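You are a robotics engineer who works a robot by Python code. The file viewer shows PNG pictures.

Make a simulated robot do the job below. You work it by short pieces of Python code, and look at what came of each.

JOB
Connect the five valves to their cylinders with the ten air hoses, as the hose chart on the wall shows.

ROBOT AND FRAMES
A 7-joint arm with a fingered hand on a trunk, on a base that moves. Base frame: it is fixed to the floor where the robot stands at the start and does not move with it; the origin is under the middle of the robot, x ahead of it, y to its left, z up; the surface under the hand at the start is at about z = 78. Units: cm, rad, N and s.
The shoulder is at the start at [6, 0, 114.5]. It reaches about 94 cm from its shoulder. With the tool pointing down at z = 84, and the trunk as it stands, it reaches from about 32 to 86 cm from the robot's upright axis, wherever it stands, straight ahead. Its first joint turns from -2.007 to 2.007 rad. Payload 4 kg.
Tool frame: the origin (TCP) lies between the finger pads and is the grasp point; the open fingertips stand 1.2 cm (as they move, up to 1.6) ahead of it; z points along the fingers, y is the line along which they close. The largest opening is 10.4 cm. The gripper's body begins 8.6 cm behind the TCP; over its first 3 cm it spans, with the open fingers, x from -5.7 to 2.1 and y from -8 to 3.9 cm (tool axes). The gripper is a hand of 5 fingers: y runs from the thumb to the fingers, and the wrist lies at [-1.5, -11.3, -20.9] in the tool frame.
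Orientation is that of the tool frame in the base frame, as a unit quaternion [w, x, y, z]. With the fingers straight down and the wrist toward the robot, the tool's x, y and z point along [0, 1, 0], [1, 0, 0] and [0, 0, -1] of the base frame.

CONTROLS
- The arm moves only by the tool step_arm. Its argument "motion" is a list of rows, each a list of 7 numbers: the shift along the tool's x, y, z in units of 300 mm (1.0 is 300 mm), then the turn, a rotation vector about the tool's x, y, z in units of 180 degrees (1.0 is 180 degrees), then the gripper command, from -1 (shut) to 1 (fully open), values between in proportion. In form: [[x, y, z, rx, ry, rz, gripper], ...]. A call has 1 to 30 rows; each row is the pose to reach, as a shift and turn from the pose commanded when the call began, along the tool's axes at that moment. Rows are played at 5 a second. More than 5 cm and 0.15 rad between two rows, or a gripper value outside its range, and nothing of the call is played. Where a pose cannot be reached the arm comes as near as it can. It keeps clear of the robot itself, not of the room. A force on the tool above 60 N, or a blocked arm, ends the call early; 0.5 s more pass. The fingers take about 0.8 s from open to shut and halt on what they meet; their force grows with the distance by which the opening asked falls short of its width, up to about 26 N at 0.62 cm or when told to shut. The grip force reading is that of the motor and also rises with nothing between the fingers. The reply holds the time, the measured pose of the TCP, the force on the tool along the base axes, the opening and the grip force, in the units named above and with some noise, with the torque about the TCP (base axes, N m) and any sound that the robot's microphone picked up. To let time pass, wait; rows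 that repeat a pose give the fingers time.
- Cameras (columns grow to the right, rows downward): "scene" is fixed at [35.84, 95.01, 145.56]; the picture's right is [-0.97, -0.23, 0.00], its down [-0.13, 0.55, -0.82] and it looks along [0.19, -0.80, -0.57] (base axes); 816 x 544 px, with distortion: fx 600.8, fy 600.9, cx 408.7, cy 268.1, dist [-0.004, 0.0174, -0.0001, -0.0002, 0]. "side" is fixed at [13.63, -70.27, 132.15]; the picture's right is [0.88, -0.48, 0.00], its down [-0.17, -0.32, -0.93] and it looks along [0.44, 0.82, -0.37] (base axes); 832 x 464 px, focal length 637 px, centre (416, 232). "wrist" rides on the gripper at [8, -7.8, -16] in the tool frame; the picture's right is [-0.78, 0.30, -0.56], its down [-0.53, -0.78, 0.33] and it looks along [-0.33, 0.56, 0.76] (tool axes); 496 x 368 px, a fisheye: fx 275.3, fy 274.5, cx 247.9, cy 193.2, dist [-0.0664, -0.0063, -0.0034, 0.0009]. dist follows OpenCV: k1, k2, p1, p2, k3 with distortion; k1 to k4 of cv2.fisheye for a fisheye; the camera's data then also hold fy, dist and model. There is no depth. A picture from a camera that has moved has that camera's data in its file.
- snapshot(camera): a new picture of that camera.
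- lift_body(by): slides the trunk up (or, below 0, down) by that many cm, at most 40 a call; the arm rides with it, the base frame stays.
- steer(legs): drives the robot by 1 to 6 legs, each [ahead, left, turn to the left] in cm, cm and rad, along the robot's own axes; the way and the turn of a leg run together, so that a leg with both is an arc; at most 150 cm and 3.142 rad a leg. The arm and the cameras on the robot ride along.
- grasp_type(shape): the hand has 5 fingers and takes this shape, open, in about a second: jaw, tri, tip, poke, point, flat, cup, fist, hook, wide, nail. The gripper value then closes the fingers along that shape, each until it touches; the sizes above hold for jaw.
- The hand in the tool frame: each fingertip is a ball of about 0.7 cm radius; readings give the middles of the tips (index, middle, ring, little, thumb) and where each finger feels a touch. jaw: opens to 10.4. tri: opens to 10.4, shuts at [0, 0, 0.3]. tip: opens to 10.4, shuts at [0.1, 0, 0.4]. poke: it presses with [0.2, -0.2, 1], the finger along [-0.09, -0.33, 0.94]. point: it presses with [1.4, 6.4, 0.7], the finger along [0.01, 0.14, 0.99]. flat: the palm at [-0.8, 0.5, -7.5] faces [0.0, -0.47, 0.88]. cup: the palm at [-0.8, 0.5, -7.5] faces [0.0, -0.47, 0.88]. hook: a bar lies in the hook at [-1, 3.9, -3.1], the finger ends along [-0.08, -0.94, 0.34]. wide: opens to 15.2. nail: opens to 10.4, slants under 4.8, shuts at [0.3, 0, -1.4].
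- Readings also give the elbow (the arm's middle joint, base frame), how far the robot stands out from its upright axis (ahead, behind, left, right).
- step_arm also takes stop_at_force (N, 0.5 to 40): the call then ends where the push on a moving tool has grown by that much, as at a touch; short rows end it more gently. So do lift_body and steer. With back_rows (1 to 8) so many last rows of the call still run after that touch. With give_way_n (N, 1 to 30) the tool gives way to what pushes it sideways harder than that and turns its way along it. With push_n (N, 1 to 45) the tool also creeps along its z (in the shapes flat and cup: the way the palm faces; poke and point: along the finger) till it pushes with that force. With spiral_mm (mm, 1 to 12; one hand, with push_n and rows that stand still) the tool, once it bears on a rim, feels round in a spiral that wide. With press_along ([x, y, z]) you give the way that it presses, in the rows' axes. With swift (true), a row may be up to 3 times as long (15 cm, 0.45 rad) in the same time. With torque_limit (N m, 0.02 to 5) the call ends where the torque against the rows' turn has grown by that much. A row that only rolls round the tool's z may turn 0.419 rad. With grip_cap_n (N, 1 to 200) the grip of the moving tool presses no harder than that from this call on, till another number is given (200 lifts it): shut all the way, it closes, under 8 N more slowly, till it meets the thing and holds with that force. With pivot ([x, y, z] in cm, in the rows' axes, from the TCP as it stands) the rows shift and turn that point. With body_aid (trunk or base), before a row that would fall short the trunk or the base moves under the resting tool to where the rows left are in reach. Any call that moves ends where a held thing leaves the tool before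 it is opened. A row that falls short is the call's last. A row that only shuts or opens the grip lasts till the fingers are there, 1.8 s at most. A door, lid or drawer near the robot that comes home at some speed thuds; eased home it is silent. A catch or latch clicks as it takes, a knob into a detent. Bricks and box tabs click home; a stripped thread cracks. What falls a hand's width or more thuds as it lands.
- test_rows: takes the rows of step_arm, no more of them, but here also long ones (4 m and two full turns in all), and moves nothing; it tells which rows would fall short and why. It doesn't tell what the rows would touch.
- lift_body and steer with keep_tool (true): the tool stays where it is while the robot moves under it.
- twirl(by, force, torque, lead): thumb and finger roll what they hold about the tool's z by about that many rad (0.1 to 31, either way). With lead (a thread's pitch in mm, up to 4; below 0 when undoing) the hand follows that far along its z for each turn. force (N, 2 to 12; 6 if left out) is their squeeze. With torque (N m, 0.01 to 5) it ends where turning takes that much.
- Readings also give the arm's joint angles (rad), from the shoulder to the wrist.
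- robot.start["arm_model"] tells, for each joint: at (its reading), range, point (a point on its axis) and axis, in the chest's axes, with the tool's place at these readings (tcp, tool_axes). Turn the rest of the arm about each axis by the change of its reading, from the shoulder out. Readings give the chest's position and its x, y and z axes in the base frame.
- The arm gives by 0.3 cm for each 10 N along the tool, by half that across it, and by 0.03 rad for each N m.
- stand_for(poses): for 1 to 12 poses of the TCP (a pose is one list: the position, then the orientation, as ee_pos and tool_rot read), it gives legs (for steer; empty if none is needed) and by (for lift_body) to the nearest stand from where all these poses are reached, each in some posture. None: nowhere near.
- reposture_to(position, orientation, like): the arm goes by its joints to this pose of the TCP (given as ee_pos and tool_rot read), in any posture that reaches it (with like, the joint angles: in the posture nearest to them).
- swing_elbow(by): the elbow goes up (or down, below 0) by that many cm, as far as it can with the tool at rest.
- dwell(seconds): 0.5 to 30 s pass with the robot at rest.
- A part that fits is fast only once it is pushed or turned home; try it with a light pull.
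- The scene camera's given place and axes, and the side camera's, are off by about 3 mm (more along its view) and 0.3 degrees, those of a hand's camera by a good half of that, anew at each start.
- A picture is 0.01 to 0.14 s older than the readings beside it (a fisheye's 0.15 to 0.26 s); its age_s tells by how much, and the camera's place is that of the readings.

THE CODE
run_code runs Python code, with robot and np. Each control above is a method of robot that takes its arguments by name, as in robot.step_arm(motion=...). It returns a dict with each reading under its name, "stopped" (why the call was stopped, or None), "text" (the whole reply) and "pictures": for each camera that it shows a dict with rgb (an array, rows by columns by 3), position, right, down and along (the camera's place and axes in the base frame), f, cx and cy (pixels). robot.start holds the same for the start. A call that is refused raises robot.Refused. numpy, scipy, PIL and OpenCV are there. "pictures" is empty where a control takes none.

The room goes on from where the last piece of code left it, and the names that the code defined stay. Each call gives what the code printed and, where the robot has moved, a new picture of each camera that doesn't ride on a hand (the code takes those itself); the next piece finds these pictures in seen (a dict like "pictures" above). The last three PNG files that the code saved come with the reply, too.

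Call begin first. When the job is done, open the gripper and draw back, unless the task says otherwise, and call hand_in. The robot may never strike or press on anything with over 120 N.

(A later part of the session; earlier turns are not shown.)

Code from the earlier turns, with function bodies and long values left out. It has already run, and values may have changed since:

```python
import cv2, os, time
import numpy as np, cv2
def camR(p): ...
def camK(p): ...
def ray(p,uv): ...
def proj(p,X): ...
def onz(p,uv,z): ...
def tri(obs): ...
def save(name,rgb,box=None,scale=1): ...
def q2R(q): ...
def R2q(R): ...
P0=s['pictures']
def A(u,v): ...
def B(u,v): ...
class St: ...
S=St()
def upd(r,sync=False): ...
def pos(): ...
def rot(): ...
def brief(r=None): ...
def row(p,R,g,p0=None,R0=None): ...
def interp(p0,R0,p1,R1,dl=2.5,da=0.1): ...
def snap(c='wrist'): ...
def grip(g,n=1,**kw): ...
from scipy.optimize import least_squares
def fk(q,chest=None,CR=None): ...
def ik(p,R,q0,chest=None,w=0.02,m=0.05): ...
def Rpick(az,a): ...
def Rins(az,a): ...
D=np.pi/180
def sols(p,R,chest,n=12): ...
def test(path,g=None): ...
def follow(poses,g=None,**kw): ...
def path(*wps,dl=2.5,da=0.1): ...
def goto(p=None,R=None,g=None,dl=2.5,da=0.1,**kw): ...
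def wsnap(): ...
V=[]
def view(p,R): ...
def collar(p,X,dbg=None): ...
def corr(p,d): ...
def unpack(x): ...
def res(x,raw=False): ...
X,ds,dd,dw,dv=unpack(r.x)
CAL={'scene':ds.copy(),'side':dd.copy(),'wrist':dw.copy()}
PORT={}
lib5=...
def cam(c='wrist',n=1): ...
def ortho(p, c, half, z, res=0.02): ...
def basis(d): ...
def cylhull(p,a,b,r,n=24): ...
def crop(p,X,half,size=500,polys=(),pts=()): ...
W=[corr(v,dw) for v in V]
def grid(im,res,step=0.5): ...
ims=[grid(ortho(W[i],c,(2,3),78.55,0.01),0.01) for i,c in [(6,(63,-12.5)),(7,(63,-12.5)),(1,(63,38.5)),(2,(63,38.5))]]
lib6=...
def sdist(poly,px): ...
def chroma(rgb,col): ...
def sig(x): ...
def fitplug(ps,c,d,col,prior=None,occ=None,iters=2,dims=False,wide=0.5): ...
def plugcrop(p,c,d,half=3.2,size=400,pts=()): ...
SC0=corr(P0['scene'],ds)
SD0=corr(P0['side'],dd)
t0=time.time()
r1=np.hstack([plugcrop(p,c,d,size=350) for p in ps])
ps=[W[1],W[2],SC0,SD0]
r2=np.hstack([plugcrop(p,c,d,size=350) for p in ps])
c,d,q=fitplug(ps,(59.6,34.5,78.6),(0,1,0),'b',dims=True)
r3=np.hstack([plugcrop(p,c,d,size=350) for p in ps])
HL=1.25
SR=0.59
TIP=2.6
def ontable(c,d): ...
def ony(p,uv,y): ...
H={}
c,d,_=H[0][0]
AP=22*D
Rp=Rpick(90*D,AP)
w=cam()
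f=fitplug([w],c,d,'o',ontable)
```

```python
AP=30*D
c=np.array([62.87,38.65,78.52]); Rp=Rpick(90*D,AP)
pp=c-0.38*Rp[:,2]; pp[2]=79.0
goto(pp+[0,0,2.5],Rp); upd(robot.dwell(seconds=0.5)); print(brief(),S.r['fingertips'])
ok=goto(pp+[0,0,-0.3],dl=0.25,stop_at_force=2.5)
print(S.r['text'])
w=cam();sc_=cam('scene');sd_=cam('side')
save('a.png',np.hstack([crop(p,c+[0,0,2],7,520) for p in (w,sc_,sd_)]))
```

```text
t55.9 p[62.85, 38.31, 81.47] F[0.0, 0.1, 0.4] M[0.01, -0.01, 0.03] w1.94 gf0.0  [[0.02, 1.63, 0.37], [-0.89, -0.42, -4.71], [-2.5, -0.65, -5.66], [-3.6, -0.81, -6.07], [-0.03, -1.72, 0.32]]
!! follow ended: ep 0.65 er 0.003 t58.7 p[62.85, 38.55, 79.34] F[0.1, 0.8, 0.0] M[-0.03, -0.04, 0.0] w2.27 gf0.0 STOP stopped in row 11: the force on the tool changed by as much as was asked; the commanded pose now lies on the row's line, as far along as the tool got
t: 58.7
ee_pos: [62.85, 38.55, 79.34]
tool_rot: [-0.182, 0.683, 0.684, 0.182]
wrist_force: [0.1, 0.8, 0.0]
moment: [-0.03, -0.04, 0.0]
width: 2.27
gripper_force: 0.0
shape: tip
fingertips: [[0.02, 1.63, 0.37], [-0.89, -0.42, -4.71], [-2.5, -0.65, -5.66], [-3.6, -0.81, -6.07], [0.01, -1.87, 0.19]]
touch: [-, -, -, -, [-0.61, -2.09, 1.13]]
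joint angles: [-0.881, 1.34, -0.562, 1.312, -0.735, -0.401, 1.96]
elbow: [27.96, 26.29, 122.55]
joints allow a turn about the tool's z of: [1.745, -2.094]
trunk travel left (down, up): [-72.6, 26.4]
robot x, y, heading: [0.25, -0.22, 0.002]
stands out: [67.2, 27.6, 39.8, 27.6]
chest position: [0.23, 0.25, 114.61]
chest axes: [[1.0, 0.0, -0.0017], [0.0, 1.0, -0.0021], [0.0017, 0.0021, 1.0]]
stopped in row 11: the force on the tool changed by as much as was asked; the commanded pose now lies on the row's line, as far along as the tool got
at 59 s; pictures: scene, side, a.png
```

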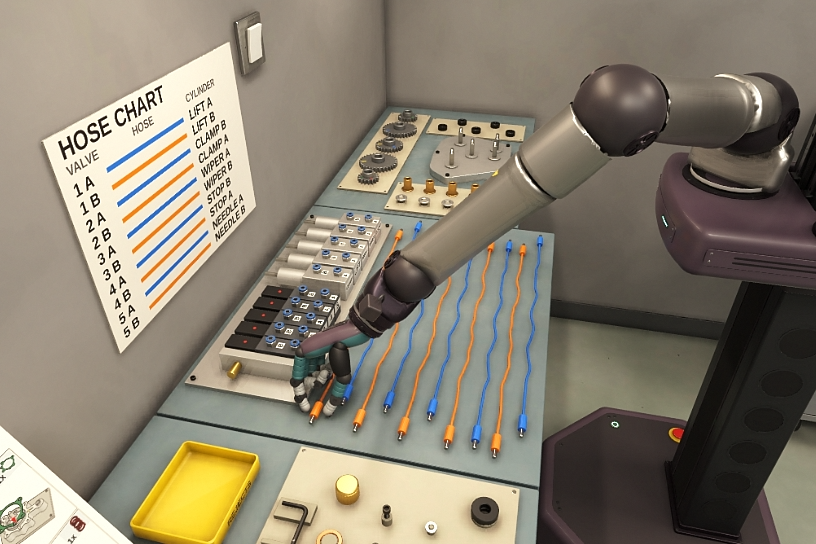

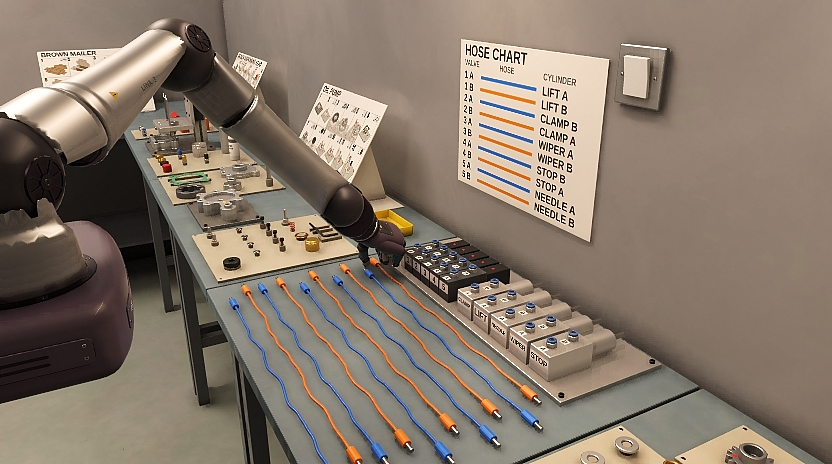

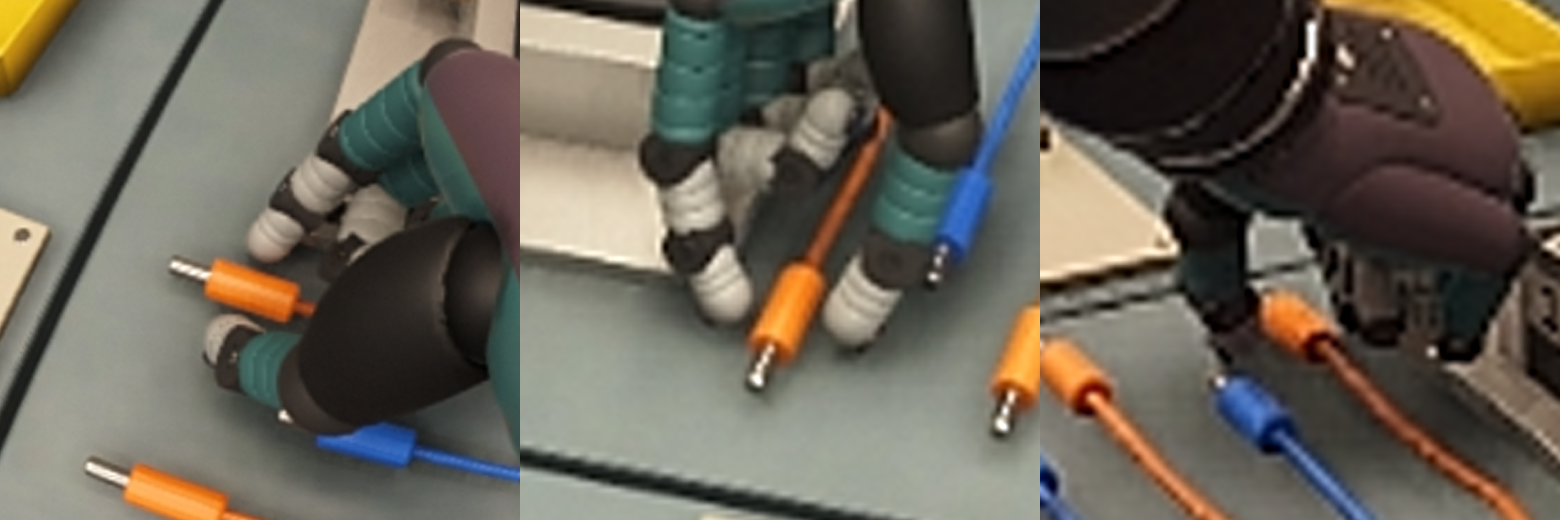

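```python
r=grip(-1,2,grip_cap_n=6); print(brief(),r['fingertips'],r.get('touch'))
def look3(X,half=5,size=520,name='a.png'):
    w=cam();a=cam('scene');b=cam('side')
    save(name,np.hstack([crop(p,X,half,size) for p in (w,a,b)])); return w,a,b
look3(c+[0,0,1],4)
print(r['text'])
```

```text
t60.6 p[62.77, 38.46, 79.3] F[0.3, -0.6, 0.6] M[0.0, 0.03, 0.0] w0.57 gf6.5  [[0.05, 0.83, 0.45], [-0.87, -0.4, -5.42], [-2.56, -0.69, -6.33], [-3.58, -0.74, -6.83], [0.01, -1.29, 0.27]] [[-0.05, 0.29, 0.63], None, None, None, [-0.11, -0.8, 0.6]]
t: 60.6
ee_pos: [62.77, 38.46, 79.3]
tool_rot: [-0.182, 0.683, 0.684, 0.182]
wrist_force: [0.3, -0.6, 0.6]
mean force: [-0.2, 0.02, 0.54]
moment: [0.0, 0.03, 0.0]
width: 0.57
gripper_force: 6.5
shape: tip
fingertips: [[0.05, 0.83, 0.45], [-0.87, -0.4, -5.42], [-2.56, -0.69, -6.33], [-3.58, -0.74, -6.83], [0.01, -1.29, 0.27]]
touch: [[-0.05, 0.29, 0.63], -, -, -, [-0.11, -0.8, 0.6]]
joint angles: [-0.883, 1.339, -0.564, 1.314, -0.733, -0.403, 1.958]
elbow: [27.47, 26.3, 122.89]
joints allow a turn about the tool's z of: [1.745, -2.094]
trunk travel left (down, up): [-72.6, 26.4]
robot x, y, heading: [0.25, -0.22, 0.002]
stands out: [67.0, 27.6, 39.8, 27.6]
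chest position: [0.22, 0.25, 114.62]
chest axes: [[1.0, 0.0, -0.0016], [0.0, 1.0, -0.002], [0.0016, 0.002, 1.0]]
at 61 s; pictures: scene, side, a.png
```

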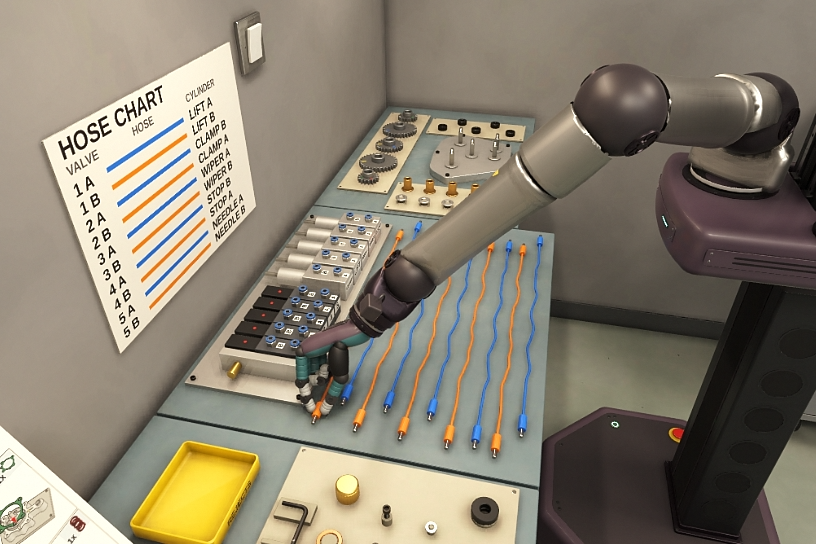

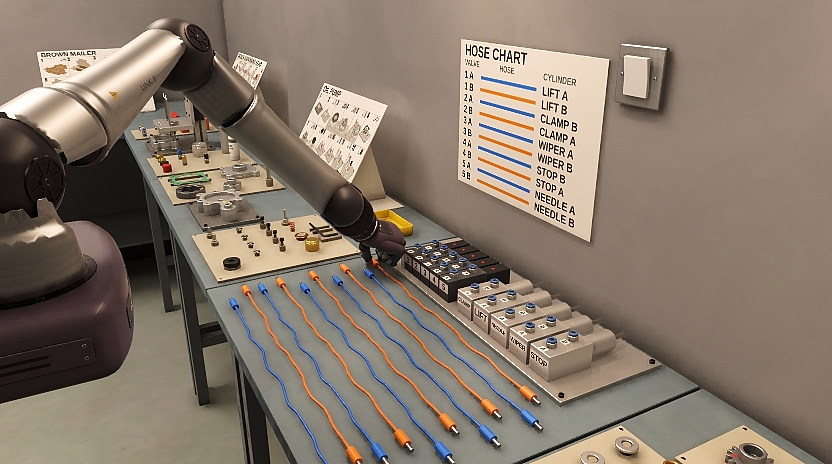

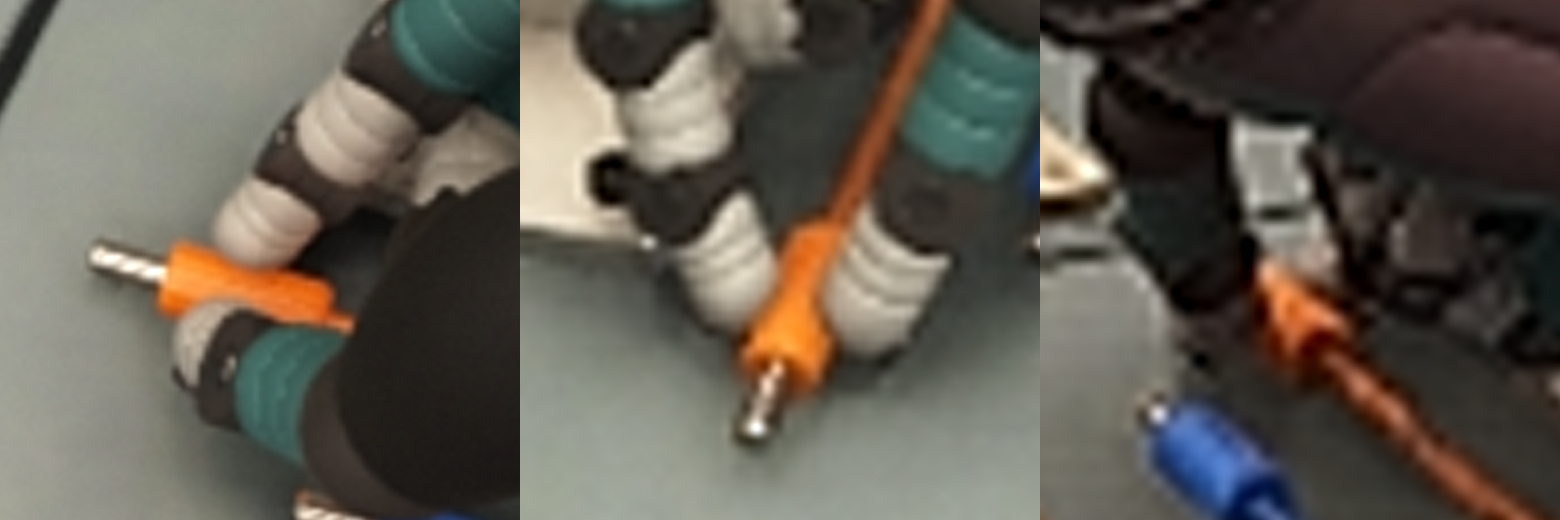

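```python
def fing(r=None):
    r=r or S.r; return 'tips %s %s touch %s'%(r['fingertips'][0],r['fingertips'][4],r.get('touch'))
r=grip(-1,3,grip_cap_n=15); print(brief(),fing())
goto(S.p+[0,0,4],dl=0.8); upd(robot.dwell(seconds=0.5)); print(brief(),fing())
w,a,b=look3(pos(),5)
```

```text
t61.8 p[62.82, 38.42, 79.72] F[-0.6, -1.1, 7.1] M[0.03, 0.01, -0.01] w0.34 gf15.9  tips [0.33, 0.39, 0.29] [0.15, -0.61, 0.22] touch [None, None, None, None, [0.14, -0.25, 0.39]]
!! follow ended: ep 2.62 er 0.003 t63.0 p[62.79, 38.53, 80.72] F[0.2, 0.2, 0.0] M[-0.01, 0.02, -0.02] w0.00 gf15.0 STOP stopped in row 4: the held thing left the tool; the commanded pose is now the measured one
t63.5 p[62.78, 38.51, 80.7] F[0.7, 0.0, -0.1] M[0.02, -0.05, -0.03] w0.00 gf15.0  tips [0.26, 0.37, 0.41] [-0.16, -0.45, 0.21] touch None
at 64 s; pictures: scene, side, a.png
```

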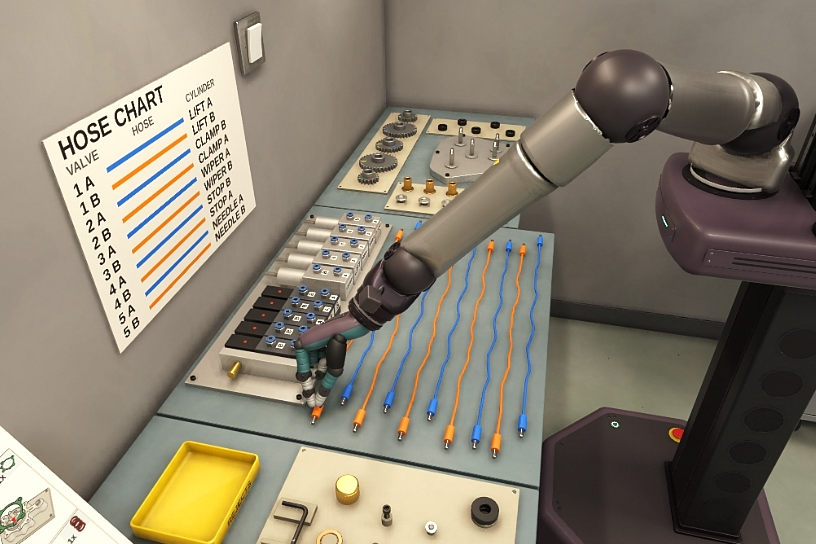

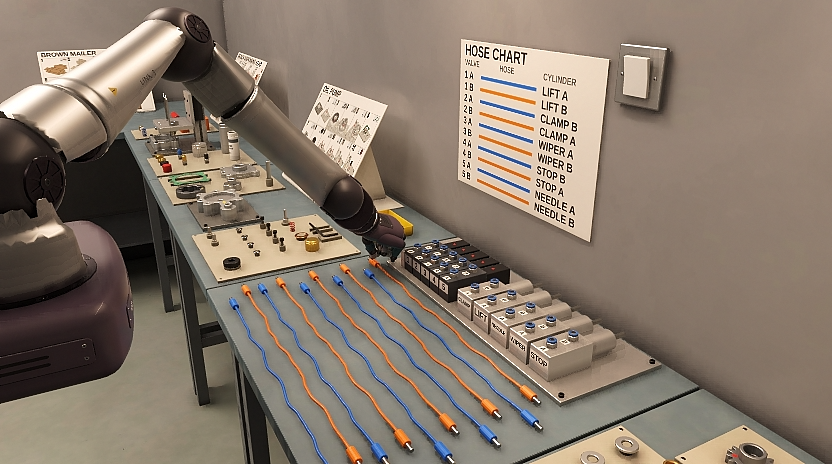

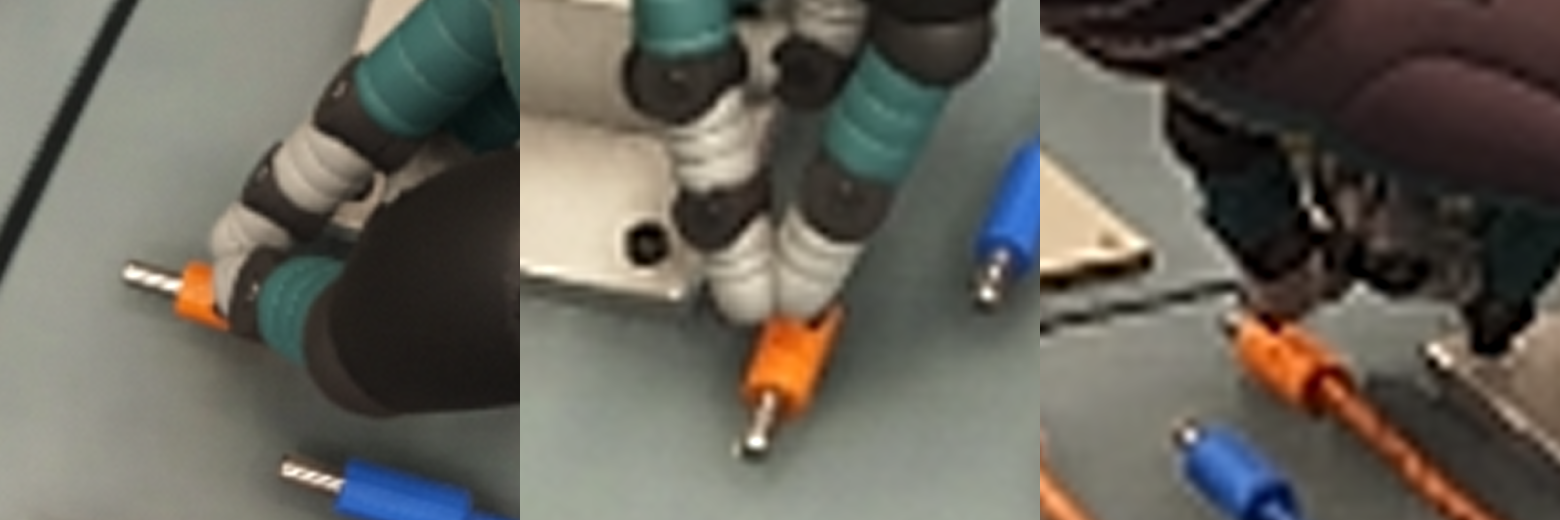

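```python
goto(S.p+[0,0,4]); grip(-0.6,2); upd(robot.dwell(seconds=0.5))
w=cam();a=cam('scene')
c,d,q=fitplug([a],c,(0,1,0),'o',ontable); print(c,d,q)
c=np.array([62.8,38.65,78.58])
pp=c-0.38*Rp[:,2]; pp[2]=79.25
goto(pp+[0,0,1.5],Rp); goto(pp,dl=0.4); upd(robot.dwell(seconds=0.5)); print(brief(),fing())
grip(-0.72,2); print(brief(),fing())
r=grip(-1,3,grip_cap_n=5,push_n=3,press_along=[float(x) for x in S.R.T@[0,0,-1.]]); upd(r,True); print(brief(),fing())
look3(c+[0,0,1],4);
```

```text
[62.677 38.663 78.521] [-0.046  0.999 -0.01 ] 0.13268446477604187
t69.1 p[62.72, 38.41, 79.18] F[-0.7, 0.2, 2.2] M[-0.01, 0.05, -0.02] w2.03 gf0.1  tips [-0.01, 1.69, 0.31] [-0.01, -1.8, 0.28] touch [None, None, None, None, [-0.51, -2.04, 1.14]]
t70.6 p[62.64, 38.3, 79.35] F[0.4, 0.5, 2.6] M[0.02, -0.02, 0.0] w1.13 gf1.4  tips [0.2, 0.9, 0.29] [0.09, -1.05, 0.21] touch [[-0.02, 0.33, 0.55], None, None, None, [0.03, -0.66, 0.35]]
t72.0 p[62.7, 38.41, 79.23] F[-0.7, -1.4, 3.8] M[0.0, 0.07, 0.02] w0.94 gf5.3  tips [0.2, 0.9, 0.29] [0.11, -1.19, 0.31] touch [[-0.05, 0.5, 0.47], None, None, None, [-0.21, -0.84, 0.64]]
at 72 s; pictures: scene, side, a.png
```

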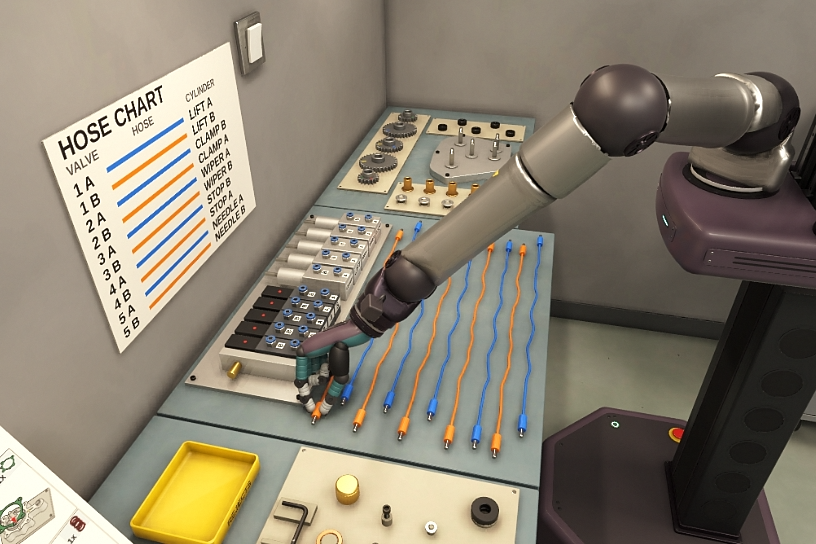

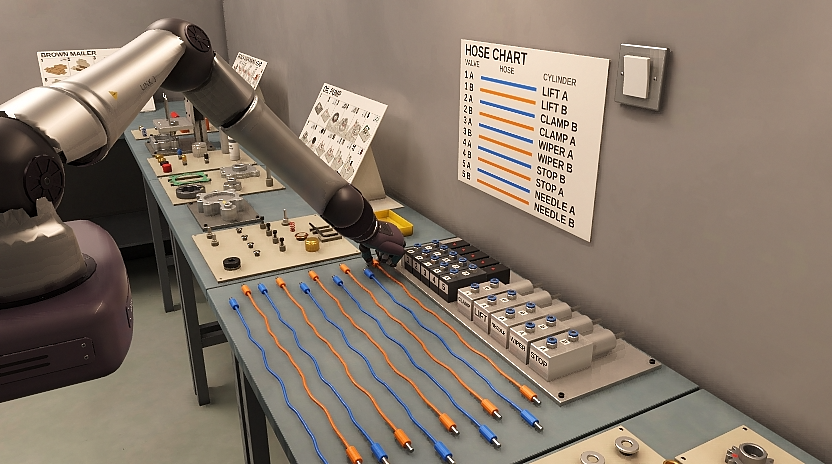

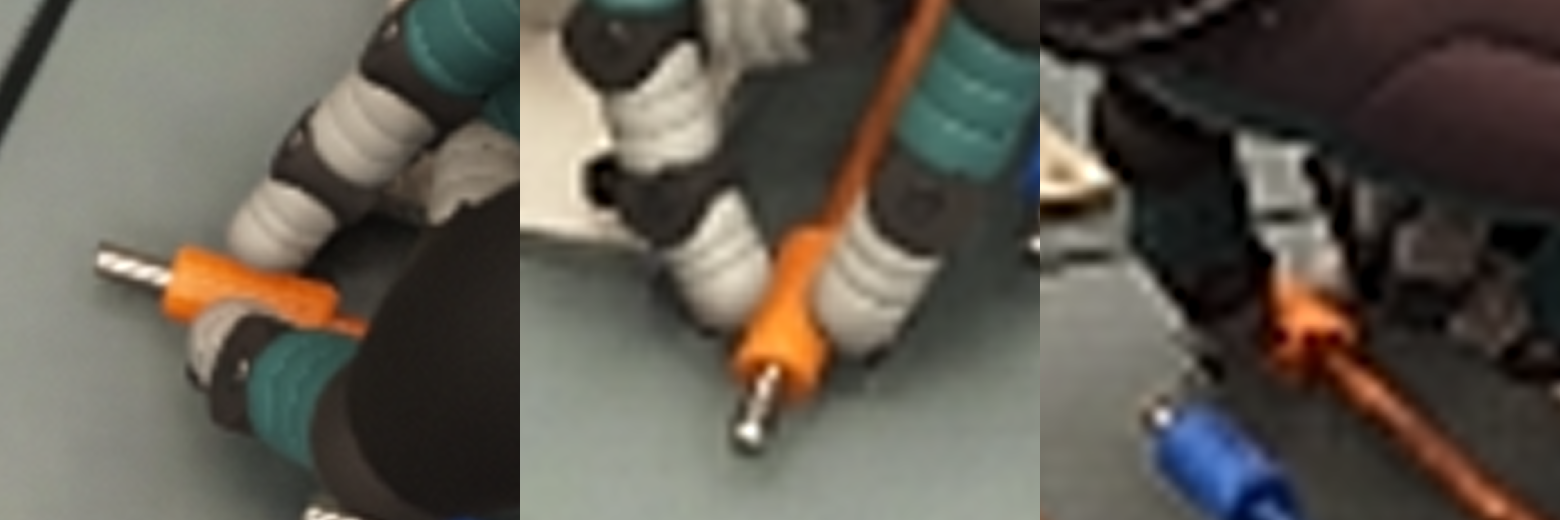

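```python
goto(S.p+[0,0,3],dl=0.5); print(brief(),fing())
for i in range(3):
    upd(robot.dwell(seconds=2)); print(brief(),fing())
look3(pos(),5);
```

```text
!! follow ended: ep 1.81 er 0.003 t73.3 p[62.69, 38.35, 80.42] F[0.7, -0.7, 0.3] M[0.01, -0.02, 0.0] w0.00 gf5.0 STOP stopped in row 5: the held thing left the tool; the commanded pose is now the measured one
t73.3 p[62.69, 38.35, 80.42] F[0.7, -0.7, 0.3] M[0.01, -0.02, 0.0] w0.00 gf5.0 STOP stopped in row 5: the held thing left the tool; the commanded pose is now the measured one tips [0.1, 0.72, 0.49] [-0.03, -0.7, 0.32] touch None
t75.3 p[62.7, 38.32, 80.43] F[0.5, 0.2, 1.0] M[-0.01, 0.0, 0.03] w0.00 gf4.8  tips [0.18, 0.51, 0.31] [0.01, -0.56, 0.3] touch None
t77.3 p[62.7, 38.31, 80.43] F[-0.1, -0.3, 1.1] M[0.03, 0.0, 0.03] w0.00 gf5.1  tips [0.18, 0.51, 0.31] [0.01, -0.56, 0.3] touch None
t79.3 p[62.7, 38.31, 80.43] F[0.3, 0.3, 0.6] M[-0.01, -0.01, -0.02] w0.00 gf4.9  tips [0.18, 0.51, 0.31] [0.01, -0.56, 0.3] touch None
at 79 s; pictures: scene, side, a.png
```

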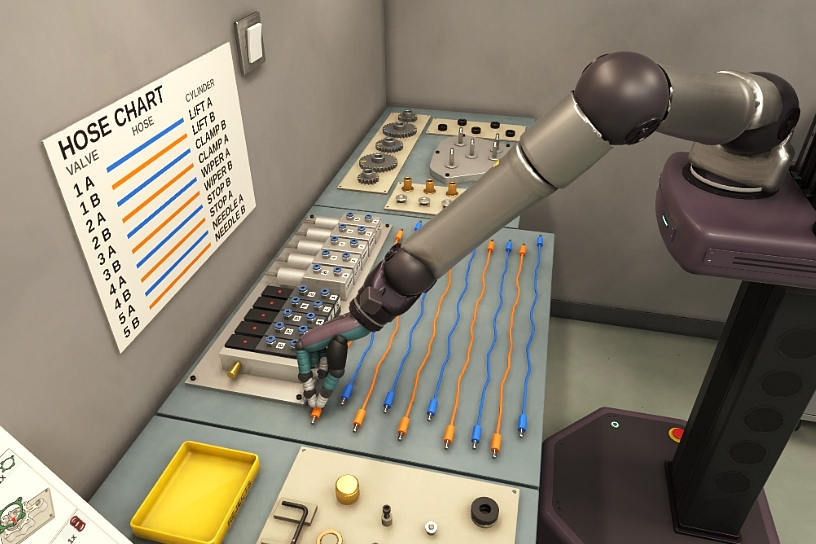

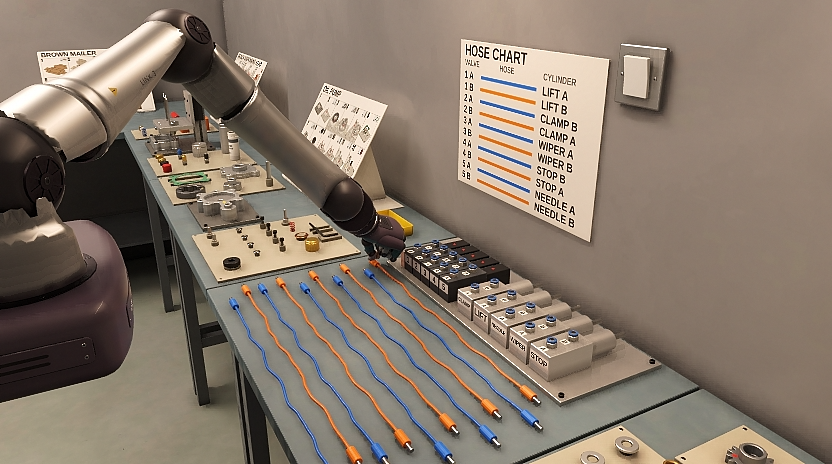

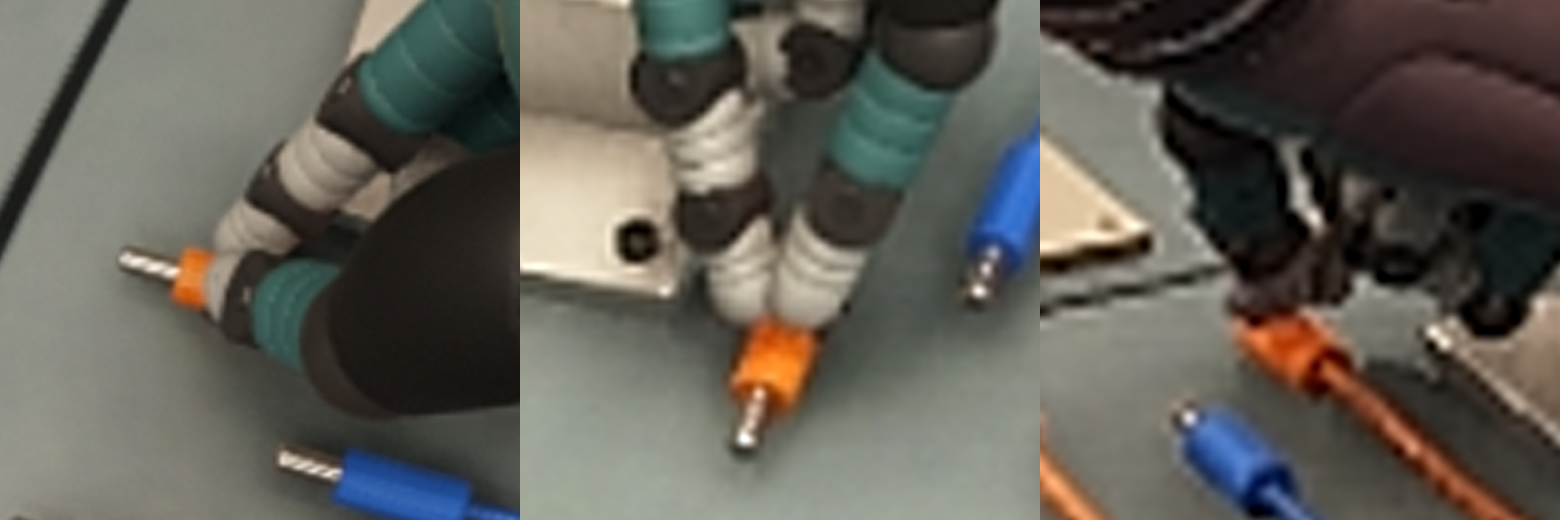

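```python
goto(S.p+[0,0,5]); upd(robot.grasp_type(shape='nail')); S.g=1
grip(-0.62,3,grip_cap_n=200); print(brief(),fing())
a=cam('scene'); c,d,q=fitplug([a],c,(0,1,0),'o',ontable); print(c,d,q)
Rp=Rpick(np.arctan2(d[1],d[0]),0)
pp=np.array([c[0]+0.03,c[1]-0.3+0.3,77.3])
goto(pp+[0,0,4],Rp); goto(pp+[0,0,2.2]); upd(robot.dwell(seconds=0.5)); print(brief(),fing())
goto(pp+[0,0,-0.3],dl=0.2,stop_at_force=2.5); print(brief(),fing())
look3(c+[0,0,1],6);
```

```text
t83.3 p[62.82, 38.49, 85.41] F[0.0, 0.4, -0.4] M[0.0, -0.02, 0.01] w2.01 gf0.1  tips [0.26, 1.69, -1.38] [0.27, -1.8, -1.47] touch None
[62.711 38.666 78.521] [-0.052  0.999 -0.011] 0.13247743059002715
t86.3 p[62.75, 38.75, 79.5] F[0.5, 0.0, 0.0] M[0.05, 0.01, -0.02] w2.01 gf0.1  tips [0.36, 1.78, -1.38] [0.27, -1.8, -1.47] touch None
!! follow ended: ep 0.22 er 0.003 t89.7 p[62.83, 38.7, 77.2] F[-0.2, 0.9, 3.0] M[0.04, -0.04, 0.0] w1.95 gf0.0 STOP stopped in row 13: the force on the tool changed by as much as was asked; the commanded pose now lies on the row's line, as far along as the tool got
t89.7 p[62.83, 38.7, 77.2] F[-0.2, 0.9, 3.0] M[0.04, -0.04, 0.0] w1.95 gf0.0 STOP stopped in row 13: the force on the tool changed by as much as was asked; the commanded pose now lies on the row's line, as far along as the tool got tips [0.33, 1.72, -1.39] [0.27, -1.8, -1.47] touch [[0.6, 1.2, -0.66], None, None, None, None]
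at 90 s; pictures: scene, side, a.png
```

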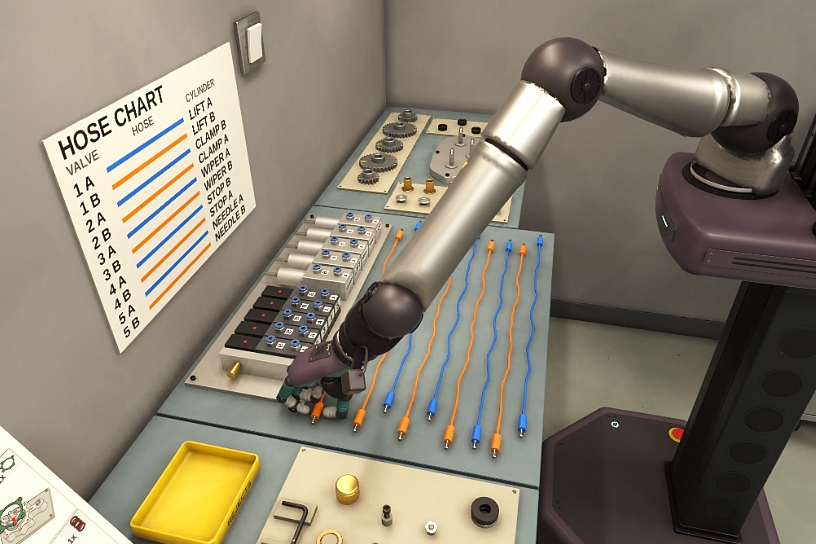

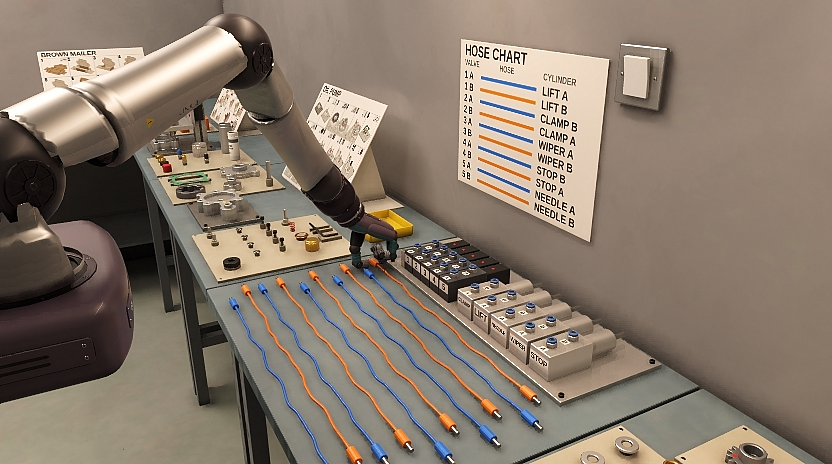

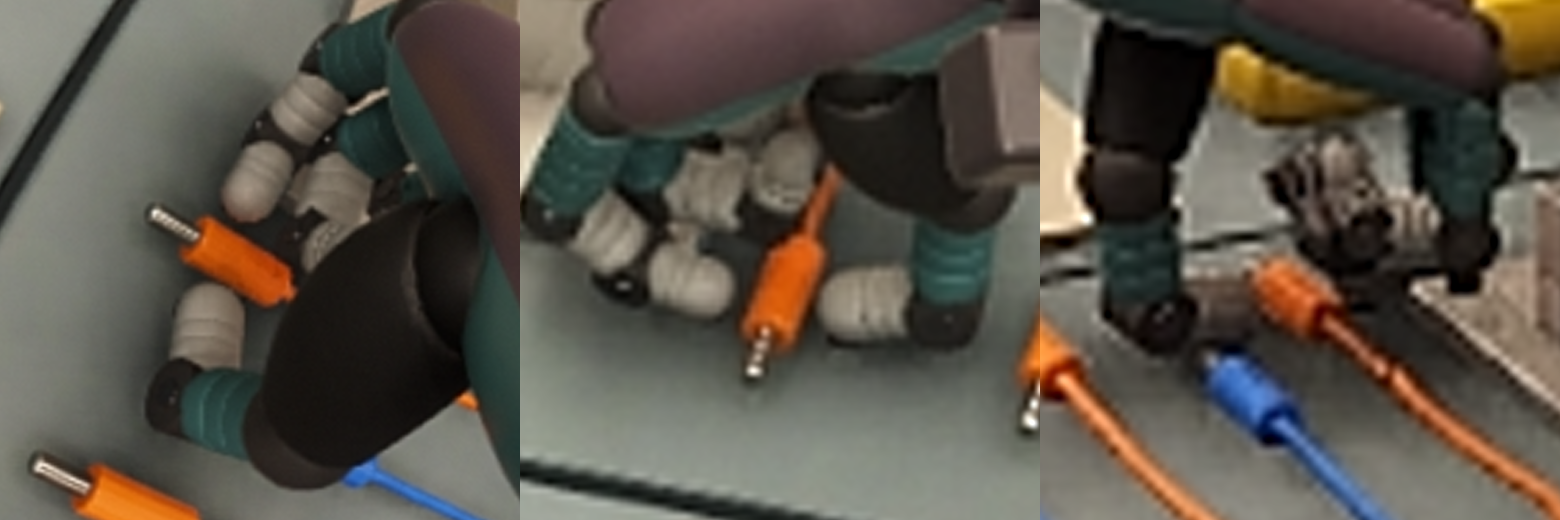

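```python
r=grip(-1,3,grip_cap_n=5); print(brief(),fing())
ok=goto(S.p+[0,0,2],dl=0.5); print(brief(),fing())
upd(robot.dwell(seconds=2)); print(brief(),fing())
look3(pos()+[0,0,1.4],5);
```

```text
t91.5 p[62.84, 38.65, 77.22] F[0.1, -0.8, 1.9] M[0.0, -0.01, -0.03] w0.66 gf5.2  tips [0.39, 0.9, -1.45] [0.35, -1.36, -1.45] touch [[0.54, 0.76, -1.12], None, None, None, [0.3, -0.62, -1.41]]
t93.2 p[62.86, 38.67, 79.12] F[-0.5, 0.2, 0.4] M[0.02, 0.01, 0.0] w0.62 gf5.0  tips [0.41, 0.98, -1.28] [0.35, -1.36, -1.45] touch [[0.33, 0.46, -1.33], None, None, None, [0.32, -0.71, -1.4]]
t95.2 p[62.87, 38.65, 79.1] F[0.5, 0.1, -1.7] M[-0.03, 0.01, -0.01] w0.67 gf4.9  tips [0.4, 0.87, -1.38] [0.35, -1.36, -1.45] touch [[0.24, 0.4, -1.31], None, None, None, [0.26, -0.76, -1.41]]
at 95 s; pictures: scene, side, a.png
```

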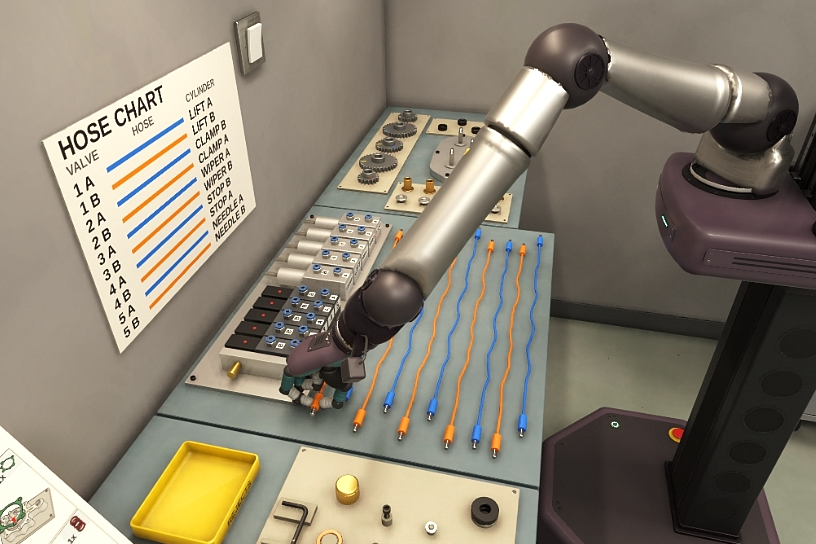

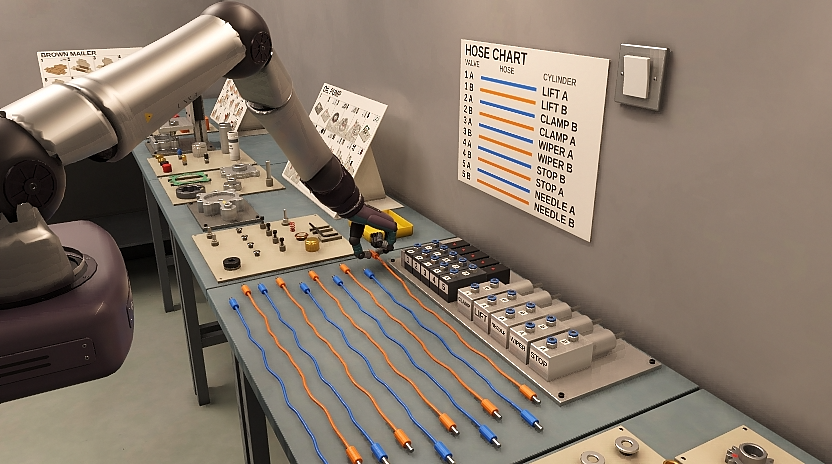

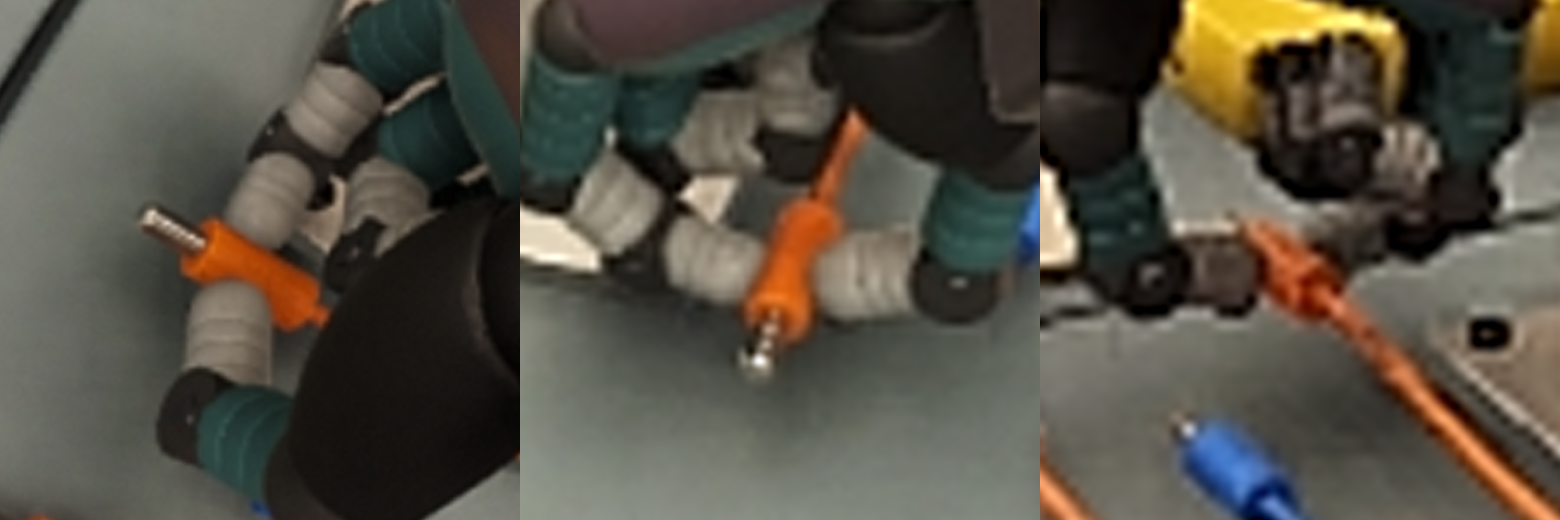

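```python
lib7=r'''
def tips():
    f=np.array(S.r['fingertips']); return f[0],f[4]
def occ_nail(p):
    i,t=tips(); T=lambda v:p['tp']+p['tR']@np.array(v,float); out=[]
    cam_t=p['tR'].T@(p['position']-p['tp'])
    if cam_t[1]<2:
        out+= [(T(t+[0,0.62,0]),T(t+[0,-2.6,0]),0.8),(T(t+[0,-2.6,0]),T(t+[0,-3.3,-3]),1.1),(T(t+[0,-3.0,-3.2]),T(t+[0,-2.3,-7]),1.6)]
    if cam_t[1]>-2:
        out+= [(T(i+[0,-0.62,0]),T(i+[0,2.4,-0.3]),0.8),(T(i+[0,2.2,-0.3]),T(i+[0,4,-2.2]),1.0)]
    return out
def inhand(col,cams=('wrist',),a0=None,n=2,show=None,occ=occ_nail):
    ps=[cam(c,n) for c in cams]; p0,R0=pos(),rot(); i,t=tips(); m=(i+t)/2
    ct,dt=getattr(S,'ih',None) or (m,np.array([1.,0,0]))
    if a0 is not None: ct,dt=m,np.array([np.cos(a0),0,np.sin(a0)])
    def prior(c,d):
        c=R0.T@(c-p0); d=R0.T@d; off=c-m; off=off-d*(off@d); nn=np.cross(d,[0,1,0])
        return np.array([off[1]/0.02,(off@nn)/0.05,d[1]/0.04])
    c,d,q=fitplug(ps,p0+R0@ct,R0@dt,col,prior,occ,iters=3,wide=0.8)
    ct,dt=R0.T@(c-p0),R0.T@d; S.ih=(ct,dt)
    print('in hand c',ct,'d',dt,'a %.1f'%np.degrees(np.arctan2(dt[2],dt[0])),'axial %.2f'%((ct-m)@dt),'q %.2f'%q,'| world c',c,'d',d)
    if show: save(show,np.hstack([plugcrop(p,c,d,4,450) for p in ps]))
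    return c,d,ps
'''
open('lib7.py','w').write(lib7); exec(lib7)
c,d,ps=inhand('o',('wrist','scene','side'),a0=-0.2,show='a.png')
for cap in (10,16):
    grip(-1,3,grip_cap_n=cap); upd(robot.dwell(seconds=1)); print(brief(),fing())
    if S.r.get('touch') is None: break
    c,d,ps=inhand('o',('wrist','scene'),show='b.png')
```

```text
in hand c [-0.076 -0.247 -1.117] d [0.999 0.004 0.032] a 1.8 axial -0.44 q 0.11 | world c [62.627 38.561 80.217] d [-0.047  0.998 -0.032]
t97.2 p[62.87, 38.65, 79.1] F[-1.0, -0.3, -0.2] M[-0.02, 0.03, -0.01] w0.59 gf10.0  tips [0.4, 0.87, -1.38] [0.35, -1.36, -1.45] touch [[0.35, 0.4, -1.15], None, None, None, [0.33, -0.66, -1.43]]
in hand c [-0.125 -0.215 -1.017] d [0.997 0.015 0.07 ] a 4.0 axial -0.47 q 0.12 | world c [62.661 38.515 80.117] d [-0.036  0.997 -0.07 ]
t99.1 p[62.87, 38.65, 79.1] F[-0.1, 0.7, -0.8] M[0.03, 0.01, 0.02] w0.51 gf15.8  tips [0.41, 0.92, -1.26] [0.33, -1.15, -1.68] touch [[0.24, 0.49, -1.17], None, None, None, [0.27, -0.7, -1.38]]
in hand c [-0.137 -0.141 -0.967] d [0.989 0.032 0.144] a 8.3 axial -0.43 q 0.15 | world c [62.736 38.506 80.067] d [-0.018  0.989 -0.144]
at 100 s; pictures: scene, side, a.png, b.png
```

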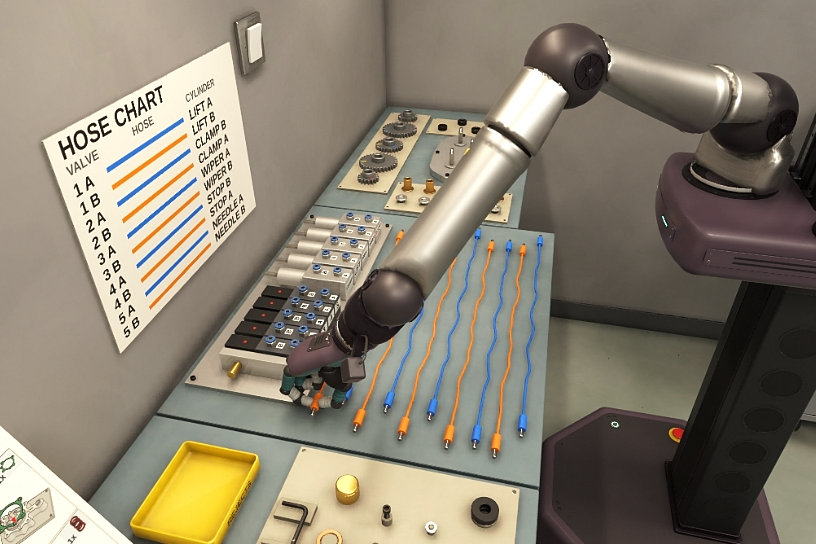

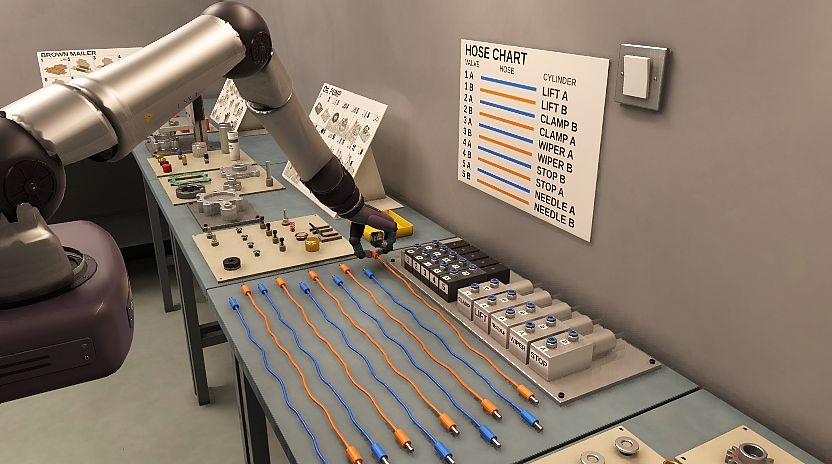

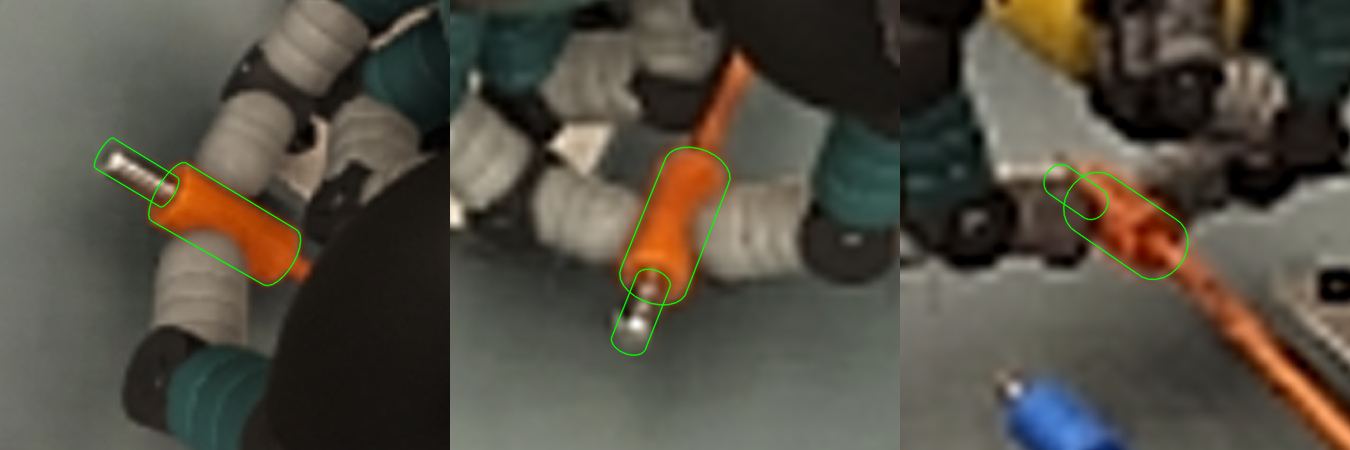

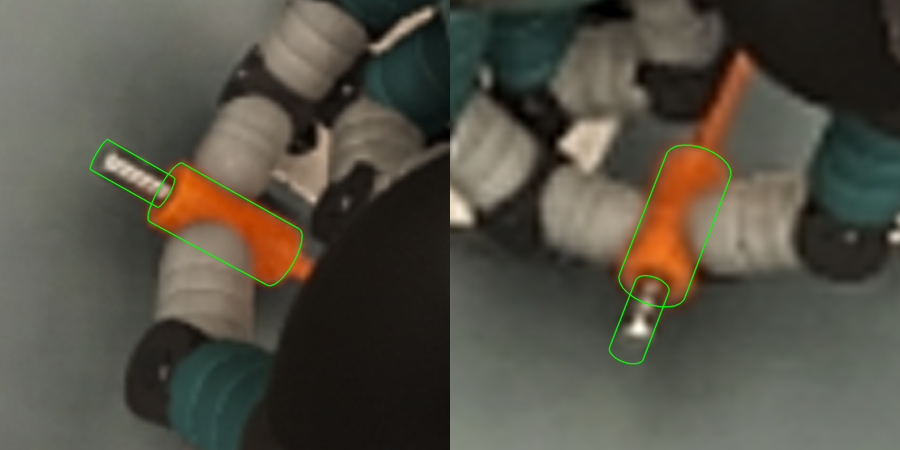

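```python
grip(-1,2,grip_cap_n=12); print(brief(),fing())
def wv(X=None,half=4,size=450):
    w=cam(); return crop(w,w['tp']+w['tR']@[0.3,0,-1.2],half,size)
ims=[wv()]
ok=goto([62.8,37.5,87],dl=1.5); print(brief(),fing()); ims.append(wv())
if ok:
    ok=goto([62.8,34,92],Rins(-90*D,45*D),dl=1.5,da=0.07); upd(robot.dwell(seconds=0.5)); print(brief(),fing(),S.r['joint angles']); ims.append(wv())
save('a.png',np.hstack(ims))
```

```text
t100.7 p[62.87, 38.64, 79.1] F[0.6, -0.3, 0.3] M[0.01, 0.0, 0.01] w0.53 gf12.9  tips [0.88, 0.74, -1.45] [0.17, -1.23, -1.43] touch [[0.74, 0.26, -1.17], None, None, None, [0.36, -0.66, -1.38]]
t102.7 p[62.81, 37.53, 87.12] F[0.3, 0.1, 0.3] M[-0.04, 0.01, 0.02] w0.52 gf12.0  tips [0.7, 0.84, -1.44] [0.41, -1.22, -1.46] touch [[0.69, 0.41, -1.22], None, None, None, [0.49, -0.76, -1.44]]
t106.2 p[62.82, 34.12, 92.18] F[-0.6, -0.7, 0.3] M[-0.01, 0.0, -0.01] w0.48 gf11.9  tips [0.5, 0.8, -1.22] [0.62, -1.25, -1.52] touch [[0.6, 0.4, -1.13], None, None, None, [0.52, -0.7, -1.25]] [-0.768, 1.332, 0.126, 0.684, -1.145, 1.356, 0.93]
at 106 s; pictures: scene, side, a.png
```

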